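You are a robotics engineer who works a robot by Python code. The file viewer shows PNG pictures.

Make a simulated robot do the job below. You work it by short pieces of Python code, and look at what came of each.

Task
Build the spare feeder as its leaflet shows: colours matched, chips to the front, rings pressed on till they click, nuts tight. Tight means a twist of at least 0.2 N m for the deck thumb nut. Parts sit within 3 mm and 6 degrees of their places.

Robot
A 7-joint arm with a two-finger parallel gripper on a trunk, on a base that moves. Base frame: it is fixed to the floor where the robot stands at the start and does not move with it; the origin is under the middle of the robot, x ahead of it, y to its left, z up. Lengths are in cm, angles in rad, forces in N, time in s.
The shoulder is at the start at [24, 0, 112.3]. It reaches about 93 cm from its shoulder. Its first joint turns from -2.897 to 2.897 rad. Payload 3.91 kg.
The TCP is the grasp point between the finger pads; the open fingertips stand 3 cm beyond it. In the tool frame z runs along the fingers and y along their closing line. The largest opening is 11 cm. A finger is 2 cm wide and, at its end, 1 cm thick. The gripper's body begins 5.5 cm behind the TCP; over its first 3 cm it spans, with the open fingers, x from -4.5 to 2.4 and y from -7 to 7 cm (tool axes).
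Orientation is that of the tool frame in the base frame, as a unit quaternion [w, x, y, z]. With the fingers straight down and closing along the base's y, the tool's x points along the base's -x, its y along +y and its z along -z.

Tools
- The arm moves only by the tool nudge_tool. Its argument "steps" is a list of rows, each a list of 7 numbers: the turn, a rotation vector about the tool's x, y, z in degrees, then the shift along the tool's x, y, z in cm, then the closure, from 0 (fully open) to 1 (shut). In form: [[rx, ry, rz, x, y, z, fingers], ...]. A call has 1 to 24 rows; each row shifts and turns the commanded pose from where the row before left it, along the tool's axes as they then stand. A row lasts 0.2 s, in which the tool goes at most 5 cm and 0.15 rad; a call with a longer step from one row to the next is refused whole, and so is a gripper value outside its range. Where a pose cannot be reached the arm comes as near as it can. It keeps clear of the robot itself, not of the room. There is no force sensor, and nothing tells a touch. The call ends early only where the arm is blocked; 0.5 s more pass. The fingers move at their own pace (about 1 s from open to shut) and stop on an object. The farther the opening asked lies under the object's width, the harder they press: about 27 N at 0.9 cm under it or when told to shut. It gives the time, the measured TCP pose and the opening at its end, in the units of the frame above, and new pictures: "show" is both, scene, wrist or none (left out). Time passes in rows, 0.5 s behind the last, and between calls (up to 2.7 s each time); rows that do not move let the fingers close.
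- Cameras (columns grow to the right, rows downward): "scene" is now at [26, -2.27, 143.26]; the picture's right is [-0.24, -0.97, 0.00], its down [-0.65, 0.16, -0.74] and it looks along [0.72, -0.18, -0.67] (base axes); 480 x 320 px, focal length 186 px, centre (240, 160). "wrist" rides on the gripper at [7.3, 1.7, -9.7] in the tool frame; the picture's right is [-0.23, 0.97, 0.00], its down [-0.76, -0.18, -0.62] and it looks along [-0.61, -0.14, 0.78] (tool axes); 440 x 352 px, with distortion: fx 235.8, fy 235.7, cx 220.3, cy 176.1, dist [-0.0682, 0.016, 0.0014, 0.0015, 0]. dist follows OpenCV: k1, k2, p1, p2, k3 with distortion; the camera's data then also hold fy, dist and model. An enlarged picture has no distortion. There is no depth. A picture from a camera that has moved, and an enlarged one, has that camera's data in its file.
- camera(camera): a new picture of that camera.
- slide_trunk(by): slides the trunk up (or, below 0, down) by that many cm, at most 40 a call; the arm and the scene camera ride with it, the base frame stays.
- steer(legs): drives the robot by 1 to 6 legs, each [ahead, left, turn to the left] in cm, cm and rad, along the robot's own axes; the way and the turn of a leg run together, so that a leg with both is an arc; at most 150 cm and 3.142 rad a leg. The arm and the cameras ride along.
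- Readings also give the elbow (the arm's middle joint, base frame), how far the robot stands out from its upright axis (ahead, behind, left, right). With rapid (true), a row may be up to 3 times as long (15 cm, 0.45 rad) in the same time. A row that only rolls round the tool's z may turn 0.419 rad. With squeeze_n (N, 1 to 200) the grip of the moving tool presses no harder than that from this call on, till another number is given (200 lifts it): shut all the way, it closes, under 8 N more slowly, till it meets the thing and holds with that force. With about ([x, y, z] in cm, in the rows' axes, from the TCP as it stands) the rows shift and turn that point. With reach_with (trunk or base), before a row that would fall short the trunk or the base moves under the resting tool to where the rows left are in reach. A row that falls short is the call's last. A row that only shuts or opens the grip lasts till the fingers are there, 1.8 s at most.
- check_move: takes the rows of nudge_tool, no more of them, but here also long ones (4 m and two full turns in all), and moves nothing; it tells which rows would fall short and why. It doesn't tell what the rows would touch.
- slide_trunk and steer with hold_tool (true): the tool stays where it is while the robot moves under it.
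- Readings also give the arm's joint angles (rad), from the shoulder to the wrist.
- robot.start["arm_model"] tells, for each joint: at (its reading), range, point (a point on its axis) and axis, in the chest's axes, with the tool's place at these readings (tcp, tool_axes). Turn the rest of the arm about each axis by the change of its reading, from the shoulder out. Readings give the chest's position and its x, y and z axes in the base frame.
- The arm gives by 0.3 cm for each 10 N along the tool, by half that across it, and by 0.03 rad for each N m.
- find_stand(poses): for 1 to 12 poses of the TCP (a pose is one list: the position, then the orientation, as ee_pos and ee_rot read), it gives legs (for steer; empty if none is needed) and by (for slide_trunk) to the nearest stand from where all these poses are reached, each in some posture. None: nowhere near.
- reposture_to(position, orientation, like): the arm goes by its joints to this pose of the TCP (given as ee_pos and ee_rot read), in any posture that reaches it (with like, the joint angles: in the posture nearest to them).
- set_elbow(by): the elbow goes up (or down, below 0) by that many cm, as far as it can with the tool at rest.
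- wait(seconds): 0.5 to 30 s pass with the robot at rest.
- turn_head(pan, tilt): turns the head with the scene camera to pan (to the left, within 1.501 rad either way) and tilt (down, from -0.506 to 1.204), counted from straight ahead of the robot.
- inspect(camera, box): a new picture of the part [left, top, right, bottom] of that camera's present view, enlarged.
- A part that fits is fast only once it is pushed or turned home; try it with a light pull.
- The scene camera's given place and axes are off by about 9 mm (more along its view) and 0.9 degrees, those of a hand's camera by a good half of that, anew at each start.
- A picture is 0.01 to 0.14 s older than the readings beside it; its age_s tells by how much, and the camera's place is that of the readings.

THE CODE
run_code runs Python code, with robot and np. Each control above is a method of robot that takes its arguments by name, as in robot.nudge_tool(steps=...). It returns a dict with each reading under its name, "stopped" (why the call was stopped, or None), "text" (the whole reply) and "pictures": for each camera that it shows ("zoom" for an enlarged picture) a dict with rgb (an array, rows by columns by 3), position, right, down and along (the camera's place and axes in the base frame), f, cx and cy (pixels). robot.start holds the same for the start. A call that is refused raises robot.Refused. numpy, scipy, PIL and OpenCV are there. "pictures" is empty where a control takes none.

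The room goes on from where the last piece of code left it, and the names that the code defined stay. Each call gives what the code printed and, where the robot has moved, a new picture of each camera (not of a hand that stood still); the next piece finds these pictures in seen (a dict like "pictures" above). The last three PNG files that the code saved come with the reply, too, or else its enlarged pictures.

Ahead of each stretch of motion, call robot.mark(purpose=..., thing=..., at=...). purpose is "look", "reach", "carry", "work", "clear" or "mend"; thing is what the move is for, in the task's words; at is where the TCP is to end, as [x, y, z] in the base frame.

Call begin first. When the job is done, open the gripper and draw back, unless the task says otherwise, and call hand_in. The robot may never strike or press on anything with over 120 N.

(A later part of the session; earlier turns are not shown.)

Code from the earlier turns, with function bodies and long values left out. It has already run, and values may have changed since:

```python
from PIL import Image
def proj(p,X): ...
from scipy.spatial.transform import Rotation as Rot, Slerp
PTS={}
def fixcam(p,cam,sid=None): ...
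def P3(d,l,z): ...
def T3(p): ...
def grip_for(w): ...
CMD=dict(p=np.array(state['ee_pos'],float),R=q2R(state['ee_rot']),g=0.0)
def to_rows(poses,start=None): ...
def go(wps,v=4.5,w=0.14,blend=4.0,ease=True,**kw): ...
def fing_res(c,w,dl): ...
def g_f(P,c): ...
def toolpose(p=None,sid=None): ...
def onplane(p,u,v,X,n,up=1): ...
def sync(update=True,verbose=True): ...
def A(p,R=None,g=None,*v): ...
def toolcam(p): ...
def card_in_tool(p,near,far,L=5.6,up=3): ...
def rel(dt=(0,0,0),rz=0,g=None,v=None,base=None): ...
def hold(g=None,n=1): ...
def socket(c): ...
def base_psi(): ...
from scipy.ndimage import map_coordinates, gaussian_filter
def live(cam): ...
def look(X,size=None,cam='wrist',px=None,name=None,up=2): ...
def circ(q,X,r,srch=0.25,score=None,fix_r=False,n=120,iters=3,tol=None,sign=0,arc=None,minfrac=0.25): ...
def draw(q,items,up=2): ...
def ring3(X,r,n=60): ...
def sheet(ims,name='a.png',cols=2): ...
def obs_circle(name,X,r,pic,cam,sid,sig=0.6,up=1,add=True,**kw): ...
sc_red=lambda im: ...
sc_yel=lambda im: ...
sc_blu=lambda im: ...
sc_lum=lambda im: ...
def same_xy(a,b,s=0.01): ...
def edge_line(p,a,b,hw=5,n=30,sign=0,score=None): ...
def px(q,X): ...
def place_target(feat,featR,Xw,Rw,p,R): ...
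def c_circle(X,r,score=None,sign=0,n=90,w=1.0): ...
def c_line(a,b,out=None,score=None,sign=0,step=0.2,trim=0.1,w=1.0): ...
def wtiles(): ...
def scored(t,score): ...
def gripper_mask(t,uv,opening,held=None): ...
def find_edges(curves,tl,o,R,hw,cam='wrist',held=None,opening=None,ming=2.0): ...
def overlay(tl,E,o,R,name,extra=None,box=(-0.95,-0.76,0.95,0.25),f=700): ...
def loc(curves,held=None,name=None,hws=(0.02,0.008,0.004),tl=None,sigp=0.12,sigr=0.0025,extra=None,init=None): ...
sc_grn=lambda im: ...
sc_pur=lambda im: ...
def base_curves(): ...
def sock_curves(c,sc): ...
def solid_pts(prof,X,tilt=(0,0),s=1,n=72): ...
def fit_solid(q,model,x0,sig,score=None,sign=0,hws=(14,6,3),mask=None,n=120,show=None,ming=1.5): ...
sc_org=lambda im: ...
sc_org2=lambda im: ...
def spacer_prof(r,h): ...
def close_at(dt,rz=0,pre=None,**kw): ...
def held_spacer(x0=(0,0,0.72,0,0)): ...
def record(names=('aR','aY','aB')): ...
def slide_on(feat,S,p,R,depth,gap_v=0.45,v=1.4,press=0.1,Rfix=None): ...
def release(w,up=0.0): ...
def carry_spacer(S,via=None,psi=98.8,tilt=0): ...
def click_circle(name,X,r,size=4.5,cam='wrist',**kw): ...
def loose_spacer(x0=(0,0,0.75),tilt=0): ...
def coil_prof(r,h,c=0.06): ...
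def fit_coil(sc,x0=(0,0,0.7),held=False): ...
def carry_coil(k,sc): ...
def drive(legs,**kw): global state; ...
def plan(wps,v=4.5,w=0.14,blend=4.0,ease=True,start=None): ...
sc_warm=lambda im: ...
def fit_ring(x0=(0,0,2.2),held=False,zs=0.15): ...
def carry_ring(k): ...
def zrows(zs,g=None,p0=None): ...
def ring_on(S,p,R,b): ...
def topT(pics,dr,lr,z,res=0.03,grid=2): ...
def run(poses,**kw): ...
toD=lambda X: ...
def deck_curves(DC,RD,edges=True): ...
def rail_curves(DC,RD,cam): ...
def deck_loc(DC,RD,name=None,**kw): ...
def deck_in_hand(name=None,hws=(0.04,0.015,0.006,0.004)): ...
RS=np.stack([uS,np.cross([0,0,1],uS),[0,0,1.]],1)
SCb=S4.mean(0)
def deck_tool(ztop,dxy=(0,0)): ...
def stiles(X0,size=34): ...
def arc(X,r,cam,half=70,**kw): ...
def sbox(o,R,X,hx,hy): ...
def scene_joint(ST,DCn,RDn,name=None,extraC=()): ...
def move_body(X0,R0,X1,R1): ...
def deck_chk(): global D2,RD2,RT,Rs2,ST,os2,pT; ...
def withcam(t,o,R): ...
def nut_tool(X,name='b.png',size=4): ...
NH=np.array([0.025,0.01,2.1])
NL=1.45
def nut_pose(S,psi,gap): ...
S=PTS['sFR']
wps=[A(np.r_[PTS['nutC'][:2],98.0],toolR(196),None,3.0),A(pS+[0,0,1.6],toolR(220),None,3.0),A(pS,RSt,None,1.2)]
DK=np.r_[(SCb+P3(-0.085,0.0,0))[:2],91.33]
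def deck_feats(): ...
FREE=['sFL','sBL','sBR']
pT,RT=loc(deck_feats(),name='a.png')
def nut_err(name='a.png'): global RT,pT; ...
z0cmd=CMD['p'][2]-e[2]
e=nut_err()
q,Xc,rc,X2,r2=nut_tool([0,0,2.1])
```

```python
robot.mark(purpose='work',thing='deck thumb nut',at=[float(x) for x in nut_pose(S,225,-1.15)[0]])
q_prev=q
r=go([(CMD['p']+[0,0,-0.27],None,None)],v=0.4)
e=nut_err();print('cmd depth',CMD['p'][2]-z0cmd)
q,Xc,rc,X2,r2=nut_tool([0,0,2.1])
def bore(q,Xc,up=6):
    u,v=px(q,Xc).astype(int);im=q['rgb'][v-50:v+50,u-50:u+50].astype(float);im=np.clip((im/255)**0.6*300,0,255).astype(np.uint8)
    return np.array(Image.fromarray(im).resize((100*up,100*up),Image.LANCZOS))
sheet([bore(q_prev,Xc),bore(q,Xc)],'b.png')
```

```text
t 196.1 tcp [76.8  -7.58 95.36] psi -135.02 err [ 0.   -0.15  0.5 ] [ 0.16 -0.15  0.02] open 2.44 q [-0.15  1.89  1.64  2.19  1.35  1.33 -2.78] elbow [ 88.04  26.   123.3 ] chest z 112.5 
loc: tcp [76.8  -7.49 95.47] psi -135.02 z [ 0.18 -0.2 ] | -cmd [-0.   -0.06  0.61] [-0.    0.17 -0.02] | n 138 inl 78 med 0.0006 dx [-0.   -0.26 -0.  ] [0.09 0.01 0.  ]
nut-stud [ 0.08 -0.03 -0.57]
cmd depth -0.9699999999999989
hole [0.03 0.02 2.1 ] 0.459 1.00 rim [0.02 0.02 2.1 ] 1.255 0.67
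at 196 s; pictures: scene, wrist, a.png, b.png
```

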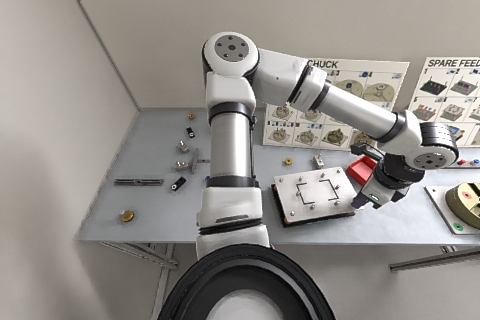

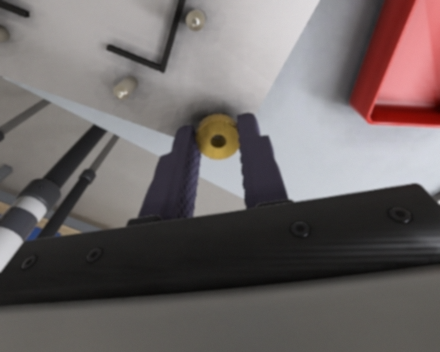

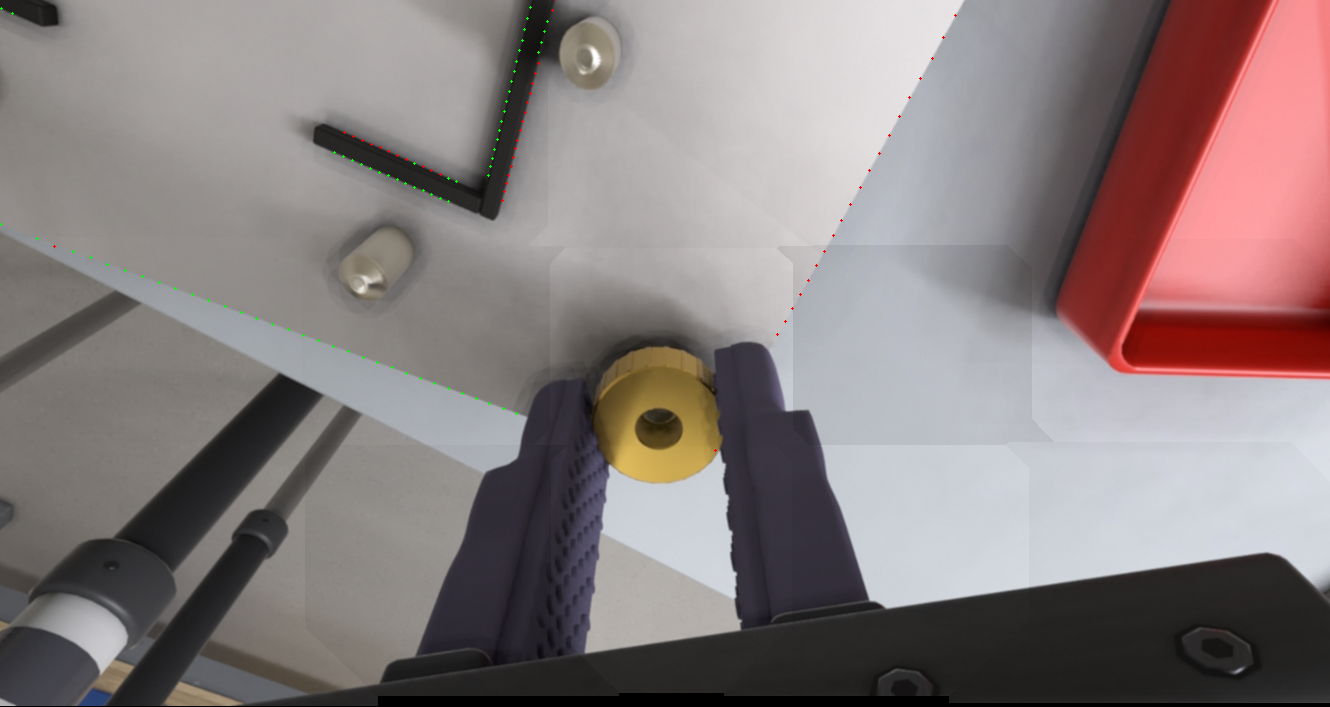

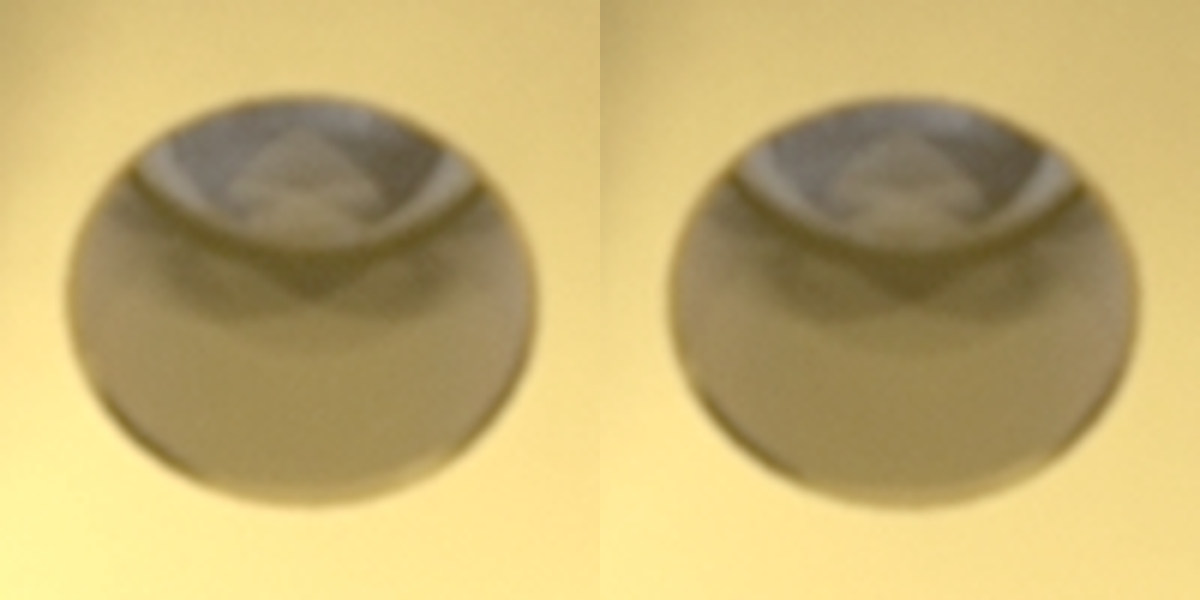

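```python
def roll_poses(deg,g=None,dz=0.0,step=23.9,start=None):
    s=start or CMD;n=int(np.ceil(abs(deg)/step+0.8));wt=np.ones(n)
    if n>2:wt[0]=wt[-1]=0.6
    c=np.cumsum(wt)/wt.sum();g=s['g'] if g is None else g
    return [(s['p']+[0,0,dz*x],s['R']@Rot.from_rotvec([0,0,np.radians(deg*x)]).as_matrix(),g) for x in c]
ps=roll_poses(322);print(np.array(to_rows(ps))[:3],len(ps))
r=run(ps)
e=nut_err();print('cmd depth',CMD['p'][2]-z0cmd)
q,Xc,rc,X2,r2=nut_tool([0,0,2.1])
sheet([bore(q_prev,Xc),bore(q,Xc)],'c.png')
```

```text
[[ 0.   -0.   13.61  0.    0.    0.    1.  ]
 [-0.    0.   22.68  0.    0.    0.    1.  ]
 [ 0.    0.   22.68  0.    0.    0.    1.  ]] 15
t 199.5 tcp [76.71 -7.52 95.14] psi -96.63 err [-0.08 -0.08  0.28] [-0.02 -0.08 -0.37] open 2.42 q [-0.15  1.61  1.5   2.19  1.5   1.61  2.79] elbow [ 89.93  26.28 114.23] chest z 112.5 
loc: tcp [76.72 -7.46 95.22] psi -96.57 z [ 0.41 -0.16] | -cmd [-0.08 -0.02  0.36] [ 0.04 -0.06  0.43] | n 171 inl 157 med 0.0004 dx [ 0.09 -0.18 -0.03] [0.07 0.02 0.04]
nut-stud [ 0.    0.02 -0.82]
cmd depth -0.9699999999999989
hole [-0.    0.01  2.1 ] 0.460 0.99 rim [0.  0.  2.1] 1.255 0.57
at 200 s; pictures: scene, wrist, a.png, b.png, c.png
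```

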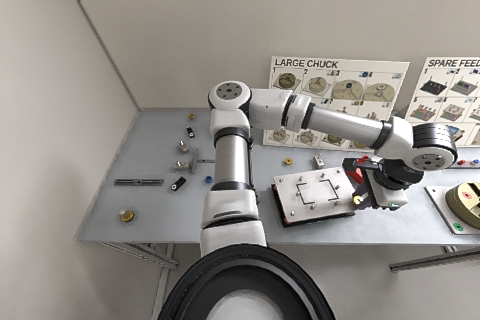

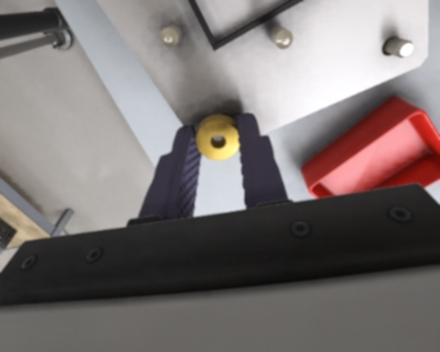

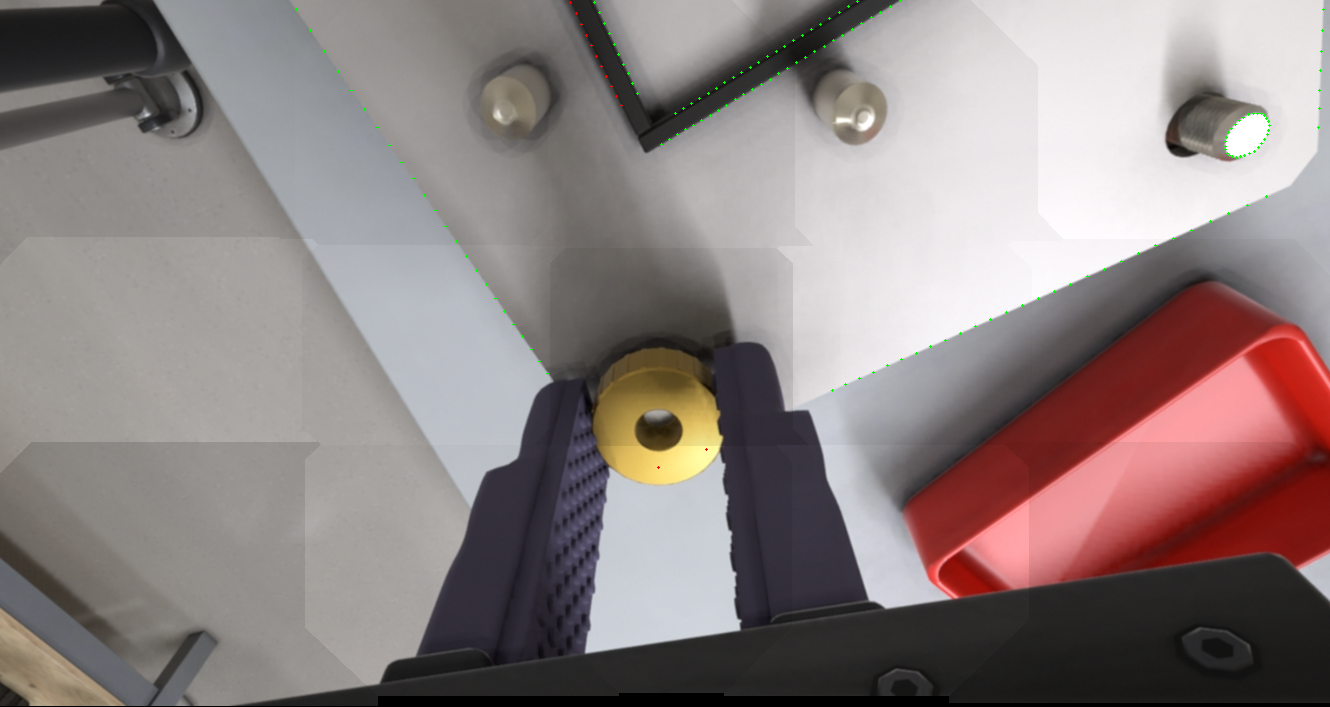

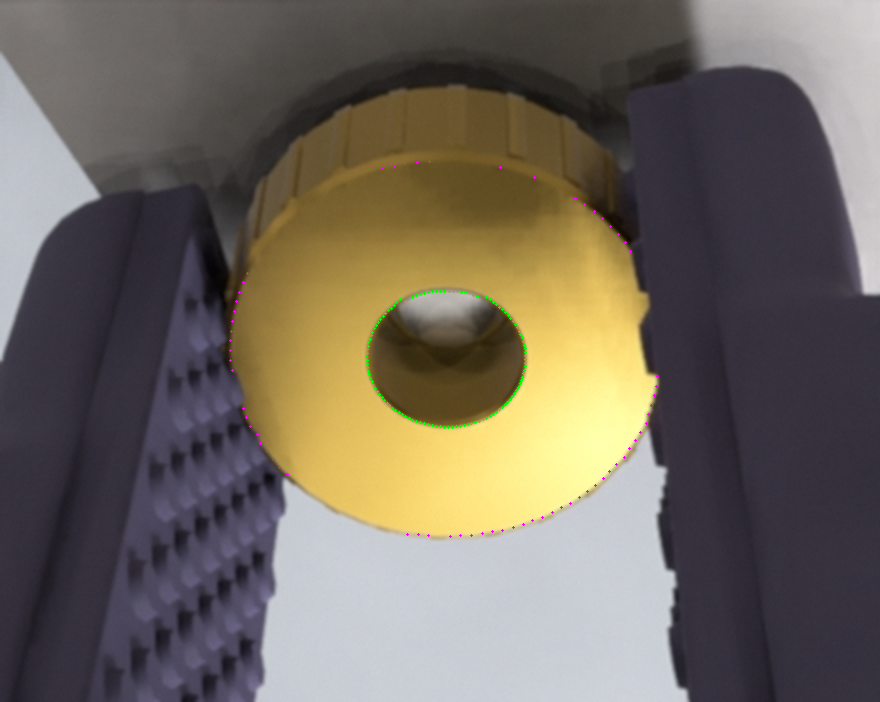

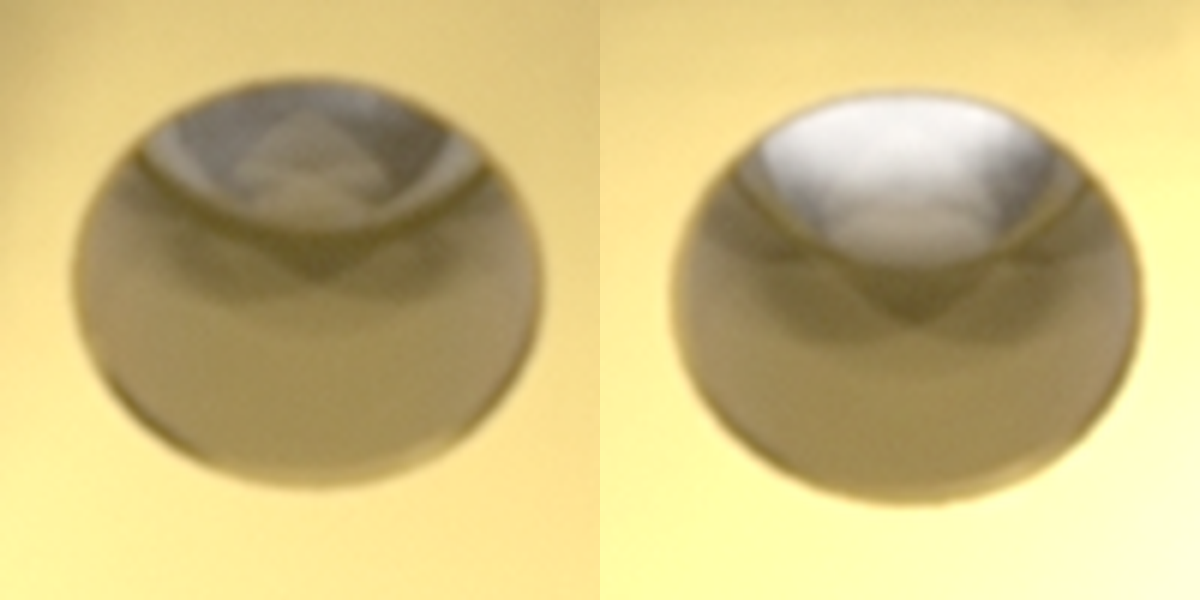

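```python
def nut_gauge(q=None,name=None,z0=2.1,verbose=True):
    if q is None:
        p,R=toolpose();q=toolcam(look(p+R@np.array([0,0,z0]),4,'wrist'))
    Xc,rc,e,fr=circ(q,[0,0,z0],0.46,srch=0.25)
    o=q['position'];X=o+(Xc-o)*0.46/rc
    im=gaussian_filter(q['rgb'].astype(float),(0.8,0.8,0));S_=lambda P:np.stack([map_coordinates(im[...,c],proj(q,P)[0][:,::-1].T,order=1) for c in range(3)],-1)
    a0=np.arctan2(-(o-Xc)[1],-(o-Xc)[0]);th=a0+np.radians(np.linspace(-40,40,31));D=np.stack([np.cos(th),np.sin(th),0*th],1)
    ds=np.arange(0.1,1.1,0.01);pr=np.array([S_(Xc+[0,0,d]+0.295*D).mean(0) for d in ds]);g=np.gradient(pr[:,2],ds);g=gaussian_filter(g,1.5);dep=ds[np.argmax(g)]
    th2=a0+np.pi+np.radians(np.arange(-38,38,0.25));D2_=np.stack([np.cos(th2),np.sin(th2),0*th2],1)
    rib=np.mean([S_(Xc+[0,0,d]+1.31*D2_).sum(1) for d in np.linspace(0.2,0.7,11)],0);h=np.abs(np.gradient(rib));h=np.minimum(h,np.percentile(h,90));h-=h.mean()
    c=(h*np.hanning(len(h))*np.exp(24j*th2)).sum();ph=np.degrees(np.angle(c))/24
    if verbose:print('nut in hand',Xc[:2],'r %.3f'%rc,'tip depth %.2f'%dep,'rib phase %.1f (%.1f)'%(ph%15,abs(c)))
    img=draw(q,[(proj(q,Xc+[0,0,dep]+0.295*D)[0],(255,0,255)),(proj(q,np.array([Xc+[0,0,0.45]+1.31*np.array([np.cos(a),np.sin(a),0]) for a in np.radians(ph+15*np.arange(-3,5))]))[0],(0,0,255))],2)
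    if name:Image.fromarray(img).save(name)
    nut_gauge.img=img;return Xc,dep,ph%15
nut_gauge(q_prev);i1=nut_gauge.img;nut_gauge(q);sheet([i1,nut_gauge.img],'b.png')
```

```text
nut in hand [0.04 0.02] r 0.459 tip depth 0.72 rib phase 3.7 (51.7)
nut in hand [-0.    0.01] r 0.460 tip depth 0.99 rib phase 1.1 (53.7)
at 200 s; pictures: b.png
```

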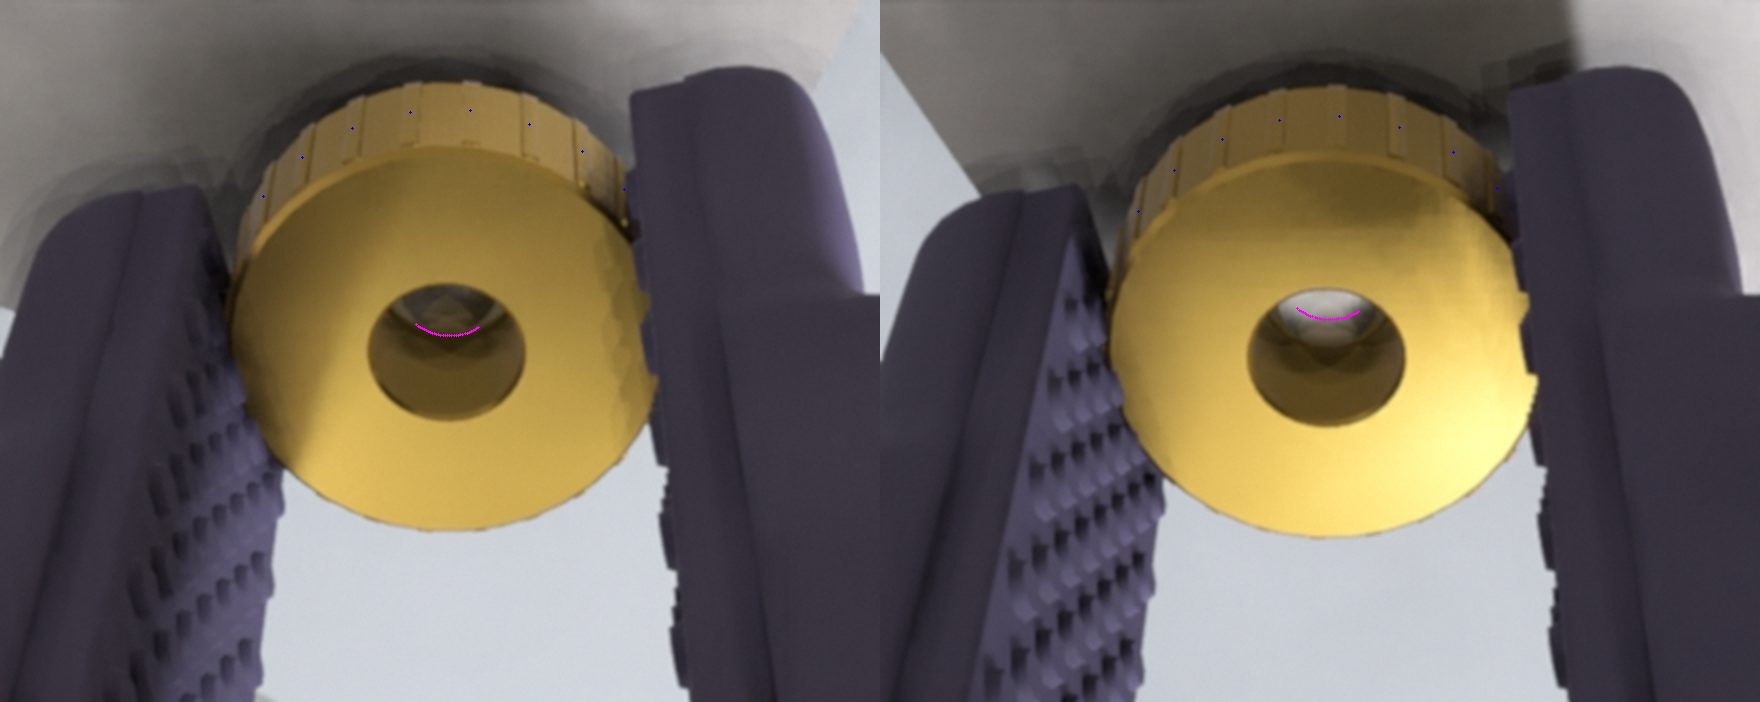

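```python
def bore_prof(q,Xc):
    o=q['position'];im=gaussian_filter(q['rgb'].astype(float),(0.6,0.6,0));S_=lambda P:np.stack([map_coordinates(im[...,c],proj(q,P)[0][:,::-1].T,order=1) for c in range(3)],-1)
    a0=np.arctan2(-(o-Xc)[1],-(o-Xc)[0]);th=a0+np.radians(np.r_[np.linspace(-65,-25,15),np.linspace(25,65,15)]);D=np.stack([np.cos(th),np.sin(th),0*th],1)
    ds=np.arange(0.1,1.1,0.01);return ds,np.array([S_(Xc+[0,0,d]+0.295*D).mean(0) for d in ds]),D
ims=[]
for qq in(q_prev,q):
    Xc=circ(qq,[0,0,2.1],0.46,srch=0.25)[0];ds,pr,D=bore_prof(qq,Xc);print(np.round(pr[::4,2]/pr[::4,0],2),np.round(pr[::4,0]))
    q2=dict(qq);q2['rgb']=np.clip((qq['rgb']/255.)**0.6*300,0,255).astype(np.uint8);u,v=px(qq,Xc).astype(int)
    th=np.linspace(0,2*np.pi,40);DD=np.stack([np.cos(th),np.sin(th),0*th],1)
    ims.append(draw(q2,[(proj(qq,Xc+[0,0,d]+0.295*DD)[0],c) for d,c in((0.5,(255,0,0)),(0.7,(0,255,0)),(0.9,(0,0,255)))],8)[(v-45)*8:(v+45)*8,(u-45)*8:(u+45)*8])
sheet(ims,'b.png')
```

```text
[0.37 0.37 0.37 0.37 0.37 0.36 0.35 0.34 0.33 0.33 0.33 0.32 0.29 0.29 0.38 0.49 0.57 0.59 0.6  0.6  0.58 0.55 0.52 0.5  0.48] [90. 90. 89. 87. 83. 77. 69. 63. 59. 57. 55. 53. 50. 50. 55. 65. 69. 62. 55. 54. 58. 64. 72. 81. 91.]
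[0.37 0.37 0.36 0.35 0.34 0.33 0.33 0.33 0.33 0.33 0.32 0.32 0.33 0.4  0.52 0.64 0.72 0.78 0.81 0.84 0.85 0.84 0.81 0.78 0.74] [ 86.  84.  79.  72.  65.  60.  57.  55.  55.  54.  55.  55.  57.  60.  64.  66.  70.  76.  84.  94. 106. 120. 135. 149. 161.]
at 200 s; pictures: b.png
```

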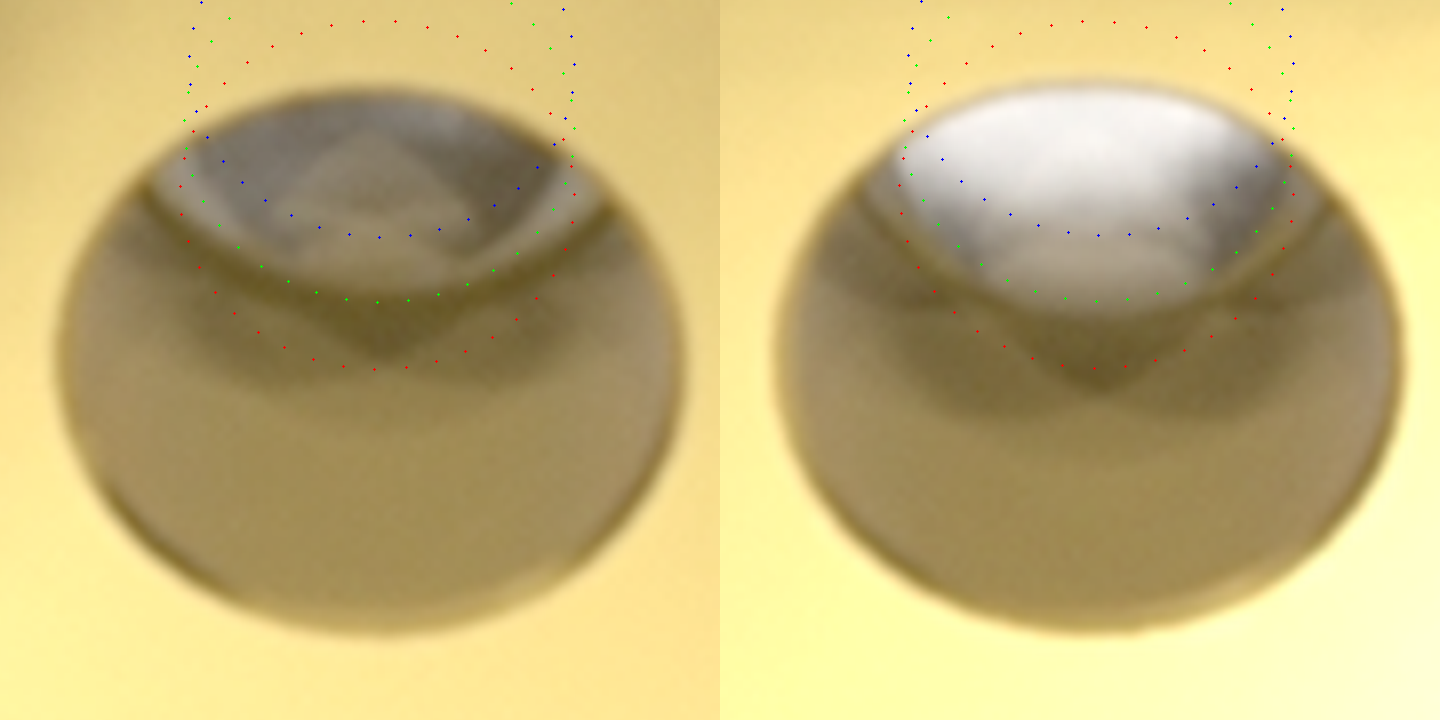

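```python
def stroke(back=326,fwd=326,up=0.0,dz=-0.13,w=3.3,dxy=None):
    go_=grip_for(w);a=[(CMD['p'],CMD['R'],go_)]
    s=dict(p=CMD['p'],R=CMD['R'],g=go_);b=roll_poses(-back,go_,dz=up,start=s)
    if dxy is not None:b=[(p+dxy*min(1,(i+1)/4),R,g) for i,(p,R,g) in enumerate(b)]
    s=dict(p=b[-1][0],R=b[-1][1],g=1.0)
    run(a+b+[(s['p'],s['R'],1.0)])
    return s
try:
    s=stroke(up=0.15)
except robot.Refused as ex:
    print('refused',ex)
```

```text
t 204.3 tcp [76.73 -7.53 95.09] psi -130.77 err [-0.07 -0.09  0.08] [ 0.15 -0.02 -0.23] open 2.43 q [-0.15  1.89  1.64  2.18  1.35  1.33 -2.86] elbow [ 88.01  25.84 123.14] chest z 112.5
at 204 s; pictures: scene, wrist
```

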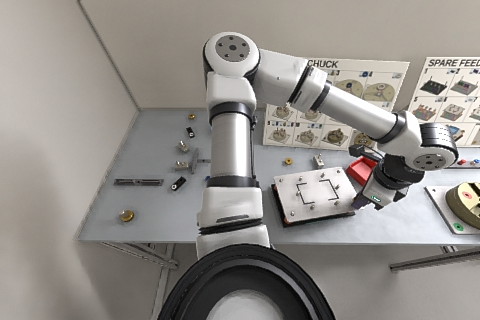

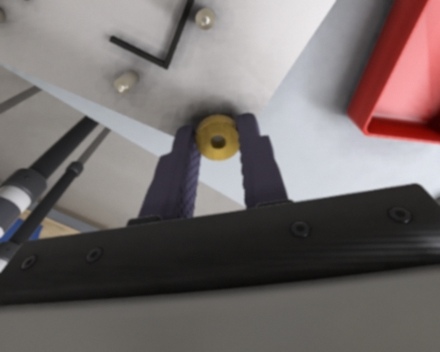

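```python
def nut_gauge(q=None,name=None,z0=2.1,verbose=True):
    if q is None:
        p,R=toolpose();q=toolcam(look(p+R@np.array([0,0,z0]),4,'wrist'))
    Xc,rc,e,fr=circ(q,[0,0,z0],0.46,srch=0.25)
    o=q['position'];im=gaussian_filter(q['rgb'].astype(float),(0.8,0.8,0));S_=lambda P:np.stack([map_coordinates(im[...,c],proj(q,P)[0][:,::-1].T,order=1) for c in range(3)],-1)
    a0=np.arctan2(-(o-Xc)[1],-(o-Xc)[0]);th=a0+np.radians(np.linspace(-30,30,21));D=np.stack([np.cos(th),np.sin(th),0*th],1)
    ds=np.arange(0.0,1.1,0.01);pr=np.array([S_(Xc+[0,0,d]+0.295*D).mean(0) for d in ds]);b=pr[:,2]/pr[:,0];k=np.argmax(b);j=k
    thr=b[:k].min()+0.4*(min(b[k],0.75)-b[:k].min()) if k else 0
    while j>0 and b[j]>thr:j-=1
    dep=ds[j]+0.005
    th2=a0+np.pi+np.radians(np.arange(-38,38,0.25));D2_=np.stack([np.cos(th2),np.sin(th2),0*th2],1)
    rib=np.mean([S_(Xc+[0,0,d]+1.31*D2_).sum(1) for d in np.linspace(0.2,0.7,11)],0);h=np.abs(np.gradient(rib));h=np.minimum(h,np.percentile(h,90));h-=h.mean()
    c=(h*np.hanning(len(h))*np.exp(24j*th2)).sum();ph=np.degrees(np.angle(c))/24
    if verbose:print('nut in hand',Xc[:2],'r %.3f'%rc,'tip depth %.2f'%dep,'rib phase %.1f (%.0f)'%(ph%15,abs(c)))
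    img=draw(q,[(proj(q,Xc+[0,0,dep]+0.295*D)[0],(255,0,255)),(proj(q,np.array([Xc+[0,0,0.45]+1.31*np.array([np.cos(a),np.sin(a),0]) for a in np.radians(ph+15*np.arange(-3,5))]))[0],(0,0,255))],2)
    if name:Image.fromarray(img).save(name)
    nut_gauge.img=img;return Xc,dep,ph%15
nut_gauge(q_prev);nut_gauge(q)
nut_gauge();i1=nut_gauge.img
r=run(roll_poses(328,dz=-0.17))
nut_gauge();sheet([i1,nut_gauge.img],'b.png');e=nut_err(None)
```

```text
nut in hand [0.04 0.02] r 0.459 tip depth 0.74 rib phase 3.7 (52)
nut in hand [-0.    0.01] r 0.460 tip depth 0.67 rib phase 1.1 (54)
nut in hand [-0.03 -0.  ] r 0.466 tip depth 0.66 rib phase 11.2 (54)
t 207.7 tcp [76.69 -7.56 94.99] psi -99.04 err [-0.11 -0.12  0.15] [ 0.29 -0.17  0.04] open 2.43 q [-0.15  1.61  1.49  2.19  1.5   1.61  2.83] elbow [ 89.52  26.34 113.84] chest z 112.13 
nut in hand [-0.04 -0.  ] r 0.461 tip depth 0.53 rib phase 12.7 (34)
loc: tcp [76.73 -7.44 95.04] psi -99.04 z [ 0.2  -0.38] | -cmd [-0.06  0.    0.2 ] [-0.18  0.15 -0.04] | n 167 inl 145 med 0.0005 dx [ 0.09 -0.15 -0.15] [ 0.05  0.08 -0.1 ]
nut-stud [ 0.01  0.03 -1.  ]
at 208 s; pictures: scene, wrist, b.png
```

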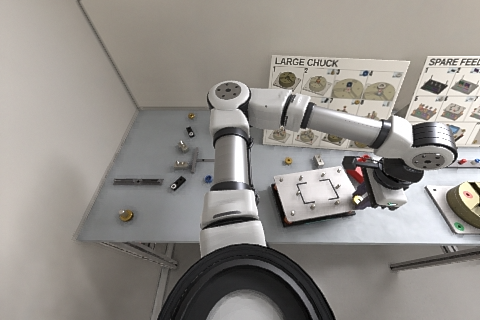

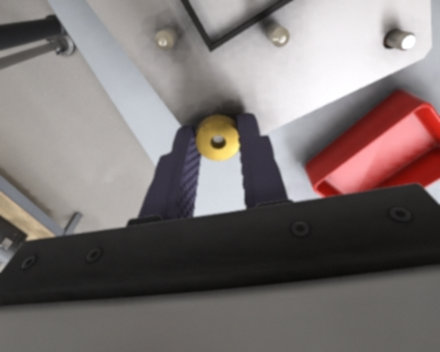

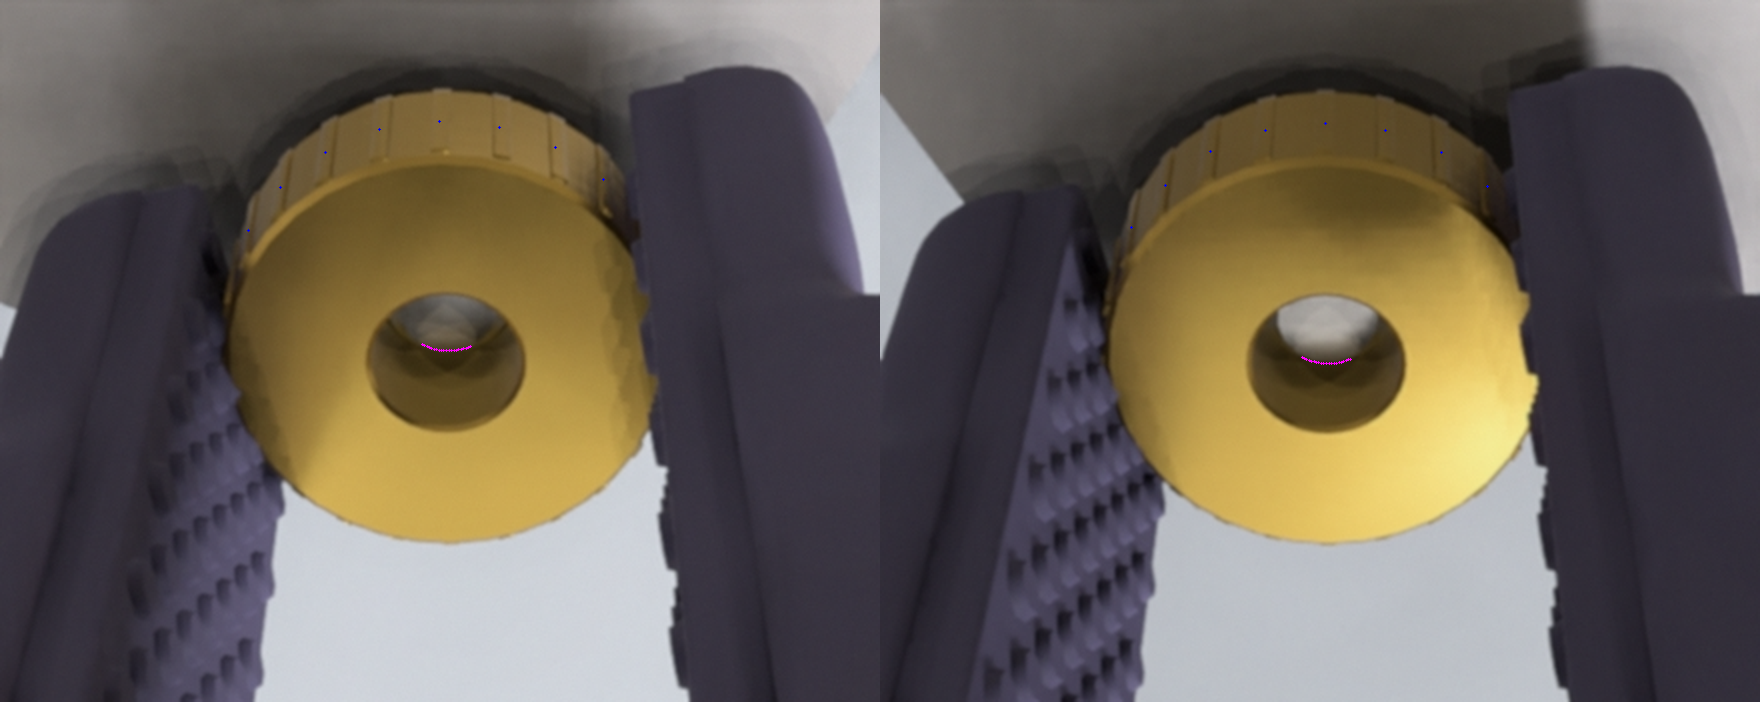

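```python
s=stroke(back=328,up=0.03)
nut_gauge();i1=nut_gauge.img
r=run(roll_poses(328,dz=-0.14))
nut_gauge();sheet([i1,nut_gauge.img],'b.png');e=nut_err(None)
```

```text
t 212.4 tcp [76.67 -7.6  94.97] psi -130.79 err [-0.13 -0.16  0.1 ] [ 0.17 -0.13 -0.21] open 2.45 q [-0.15  1.88  1.65  2.19  1.36  1.33 -2.86] elbow [ 88.07  25.55 123.13] chest z 112.47 
nut in hand [-0.01 -0.01] r 0.466 tip depth 0.52 rib phase 10.5 (52)
t 215.8 tcp [76.72 -7.43 94.86] psi -99.14 err [-0.07  0.01  0.13] [ 0.19 -0.23  0.14] open 2.43 q [-0.15  1.61  1.5   2.19  1.5   1.6   2.84] elbow [ 89.46  26.35 114.03] chest z 112.2 
nut in hand [-0.03 -0.01] r 0.462 tip depth 0.40 rib phase 12.5 (39)
loc: tcp [76.72 -7.48 94.91] psi -99.25 z [ 0.22 -0.38] | -cmd [-0.07 -0.04  0.18] [-0.18  0.13 -0.25] | n 166 inl 151 med 0.0004 dx [ 0.05 -0.13 -0.12] [ 0.08 -0.    0.12]
nut-stud [-0.   -0.01 -1.13]
at 216 s; pictures: scene, wrist, b.png
```

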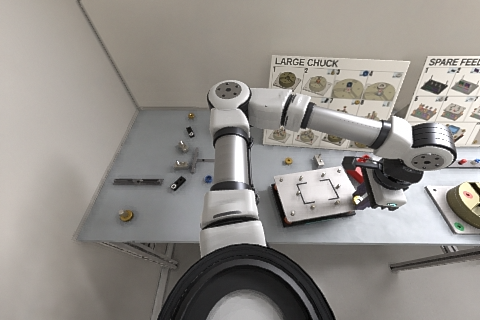

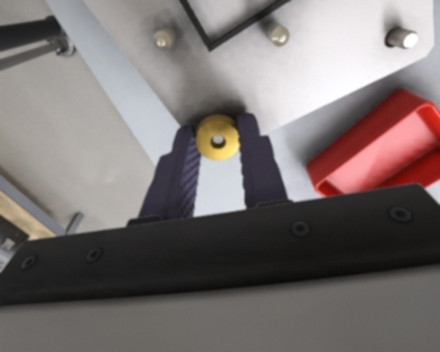

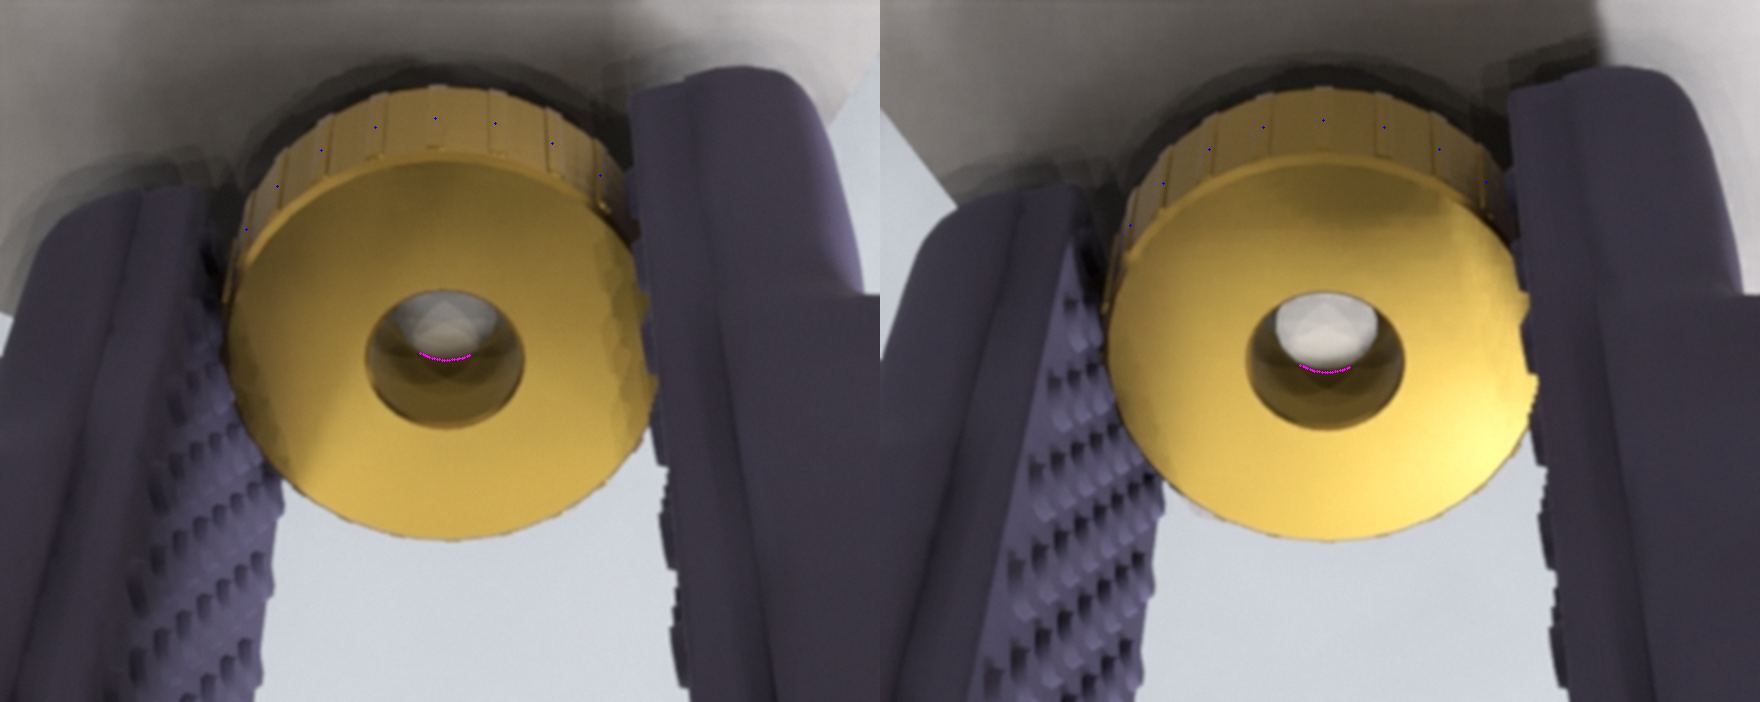

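```python
s=stroke(back=328,up=0.02)
nut_gauge();i1=nut_gauge.img
r=run(roll_poses(200,dz=-0.08))
nut_gauge();sheet([i1,nut_gauge.img],'b.png')
z=look(S,5,'scene',name='s.png',up=2)
```

```text
t 221.2 tcp [76.73 -7.41 94.82] psi -130.79 err [-0.06  0.03  0.07] [ 0.12  0.09 -0.21] open 2.43 q [-0.15  1.85  1.64  2.19  1.38  1.36 -2.87] elbow [ 88.45  26.14 122.59] chest z 112.54 
nut in hand [-0.09 -0.01] r 0.466 tip depth 0.40 rib phase 10.4 (46)
t 223.7 tcp [76.63 -7.56 94.74] psi 28.77 err [-0.16 -0.12  0.07] [-0.11  0.11  0.23] open 2.43 q [-0.15  1.66  1.54  2.19  1.49  1.54  0.6 ] elbow [ 89.5   26.11 115.92] chest z 112.83 
nut in hand [-0.09 -0.02] r 0.463 tip depth 0.35 rib phase 11.6 (63)
at 224 s; pictures: scene, wrist, b.png, s.png
```

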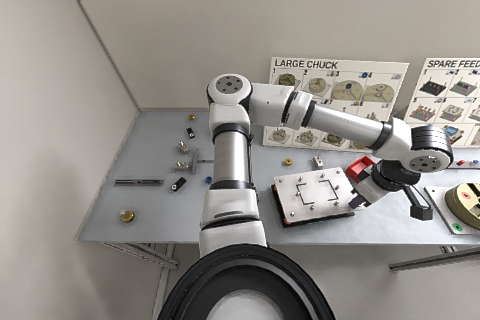

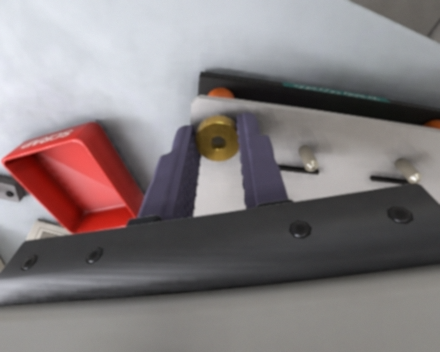

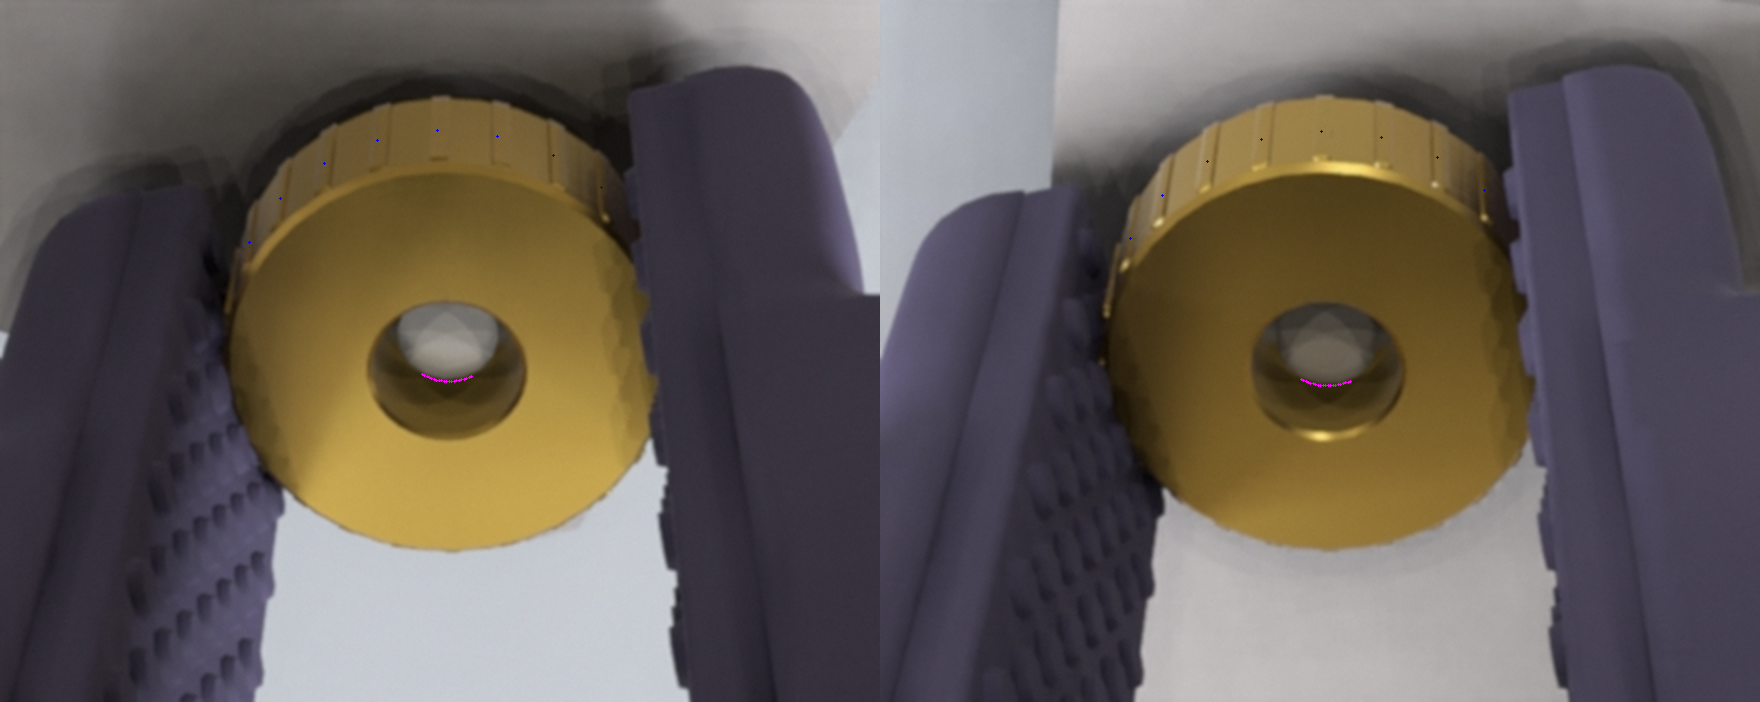

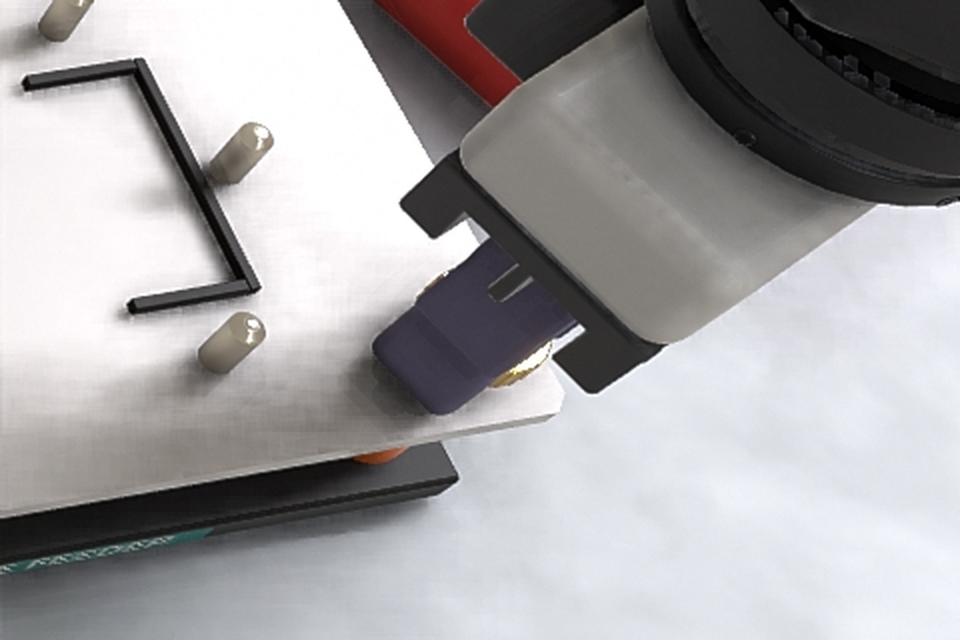

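```python
r=run(roll_poses(128,dz=-0.03))
nut_gauge();sheet([i1,nut_gauge.img],'b.png');e=nut_err('a.png')
```

```text
t 225.4 tcp [76.64 -7.53 94.7 ] psi -98.99 err [-0.16 -0.09  0.06] [-0.02 -0.09 -0.01] open 2.43 q [-0.15  1.59  1.51  2.19  1.52  1.61  2.83] elbow [ 89.5   26.   113.34] chest z 112.67 
nut in hand [-0.09 -0.01] r 0.464 tip depth 0.27 rib phase 13.0 (38)
loc: tcp [76.72 -7.44 94.78] psi -99.04 z [ 0.34 -0.27] | -cmd [-0.08 -0.    0.13] [-0.07  0.01 -0.04] | n 166 inl 153 med 0.0004 dx [ 0.06 -0.06 -0.15] [0.06 0.06 0.03]
nut-stud [ 0.01  0.04 -1.26]
at 225 s; pictures: scene, wrist, b.png, a.png
```

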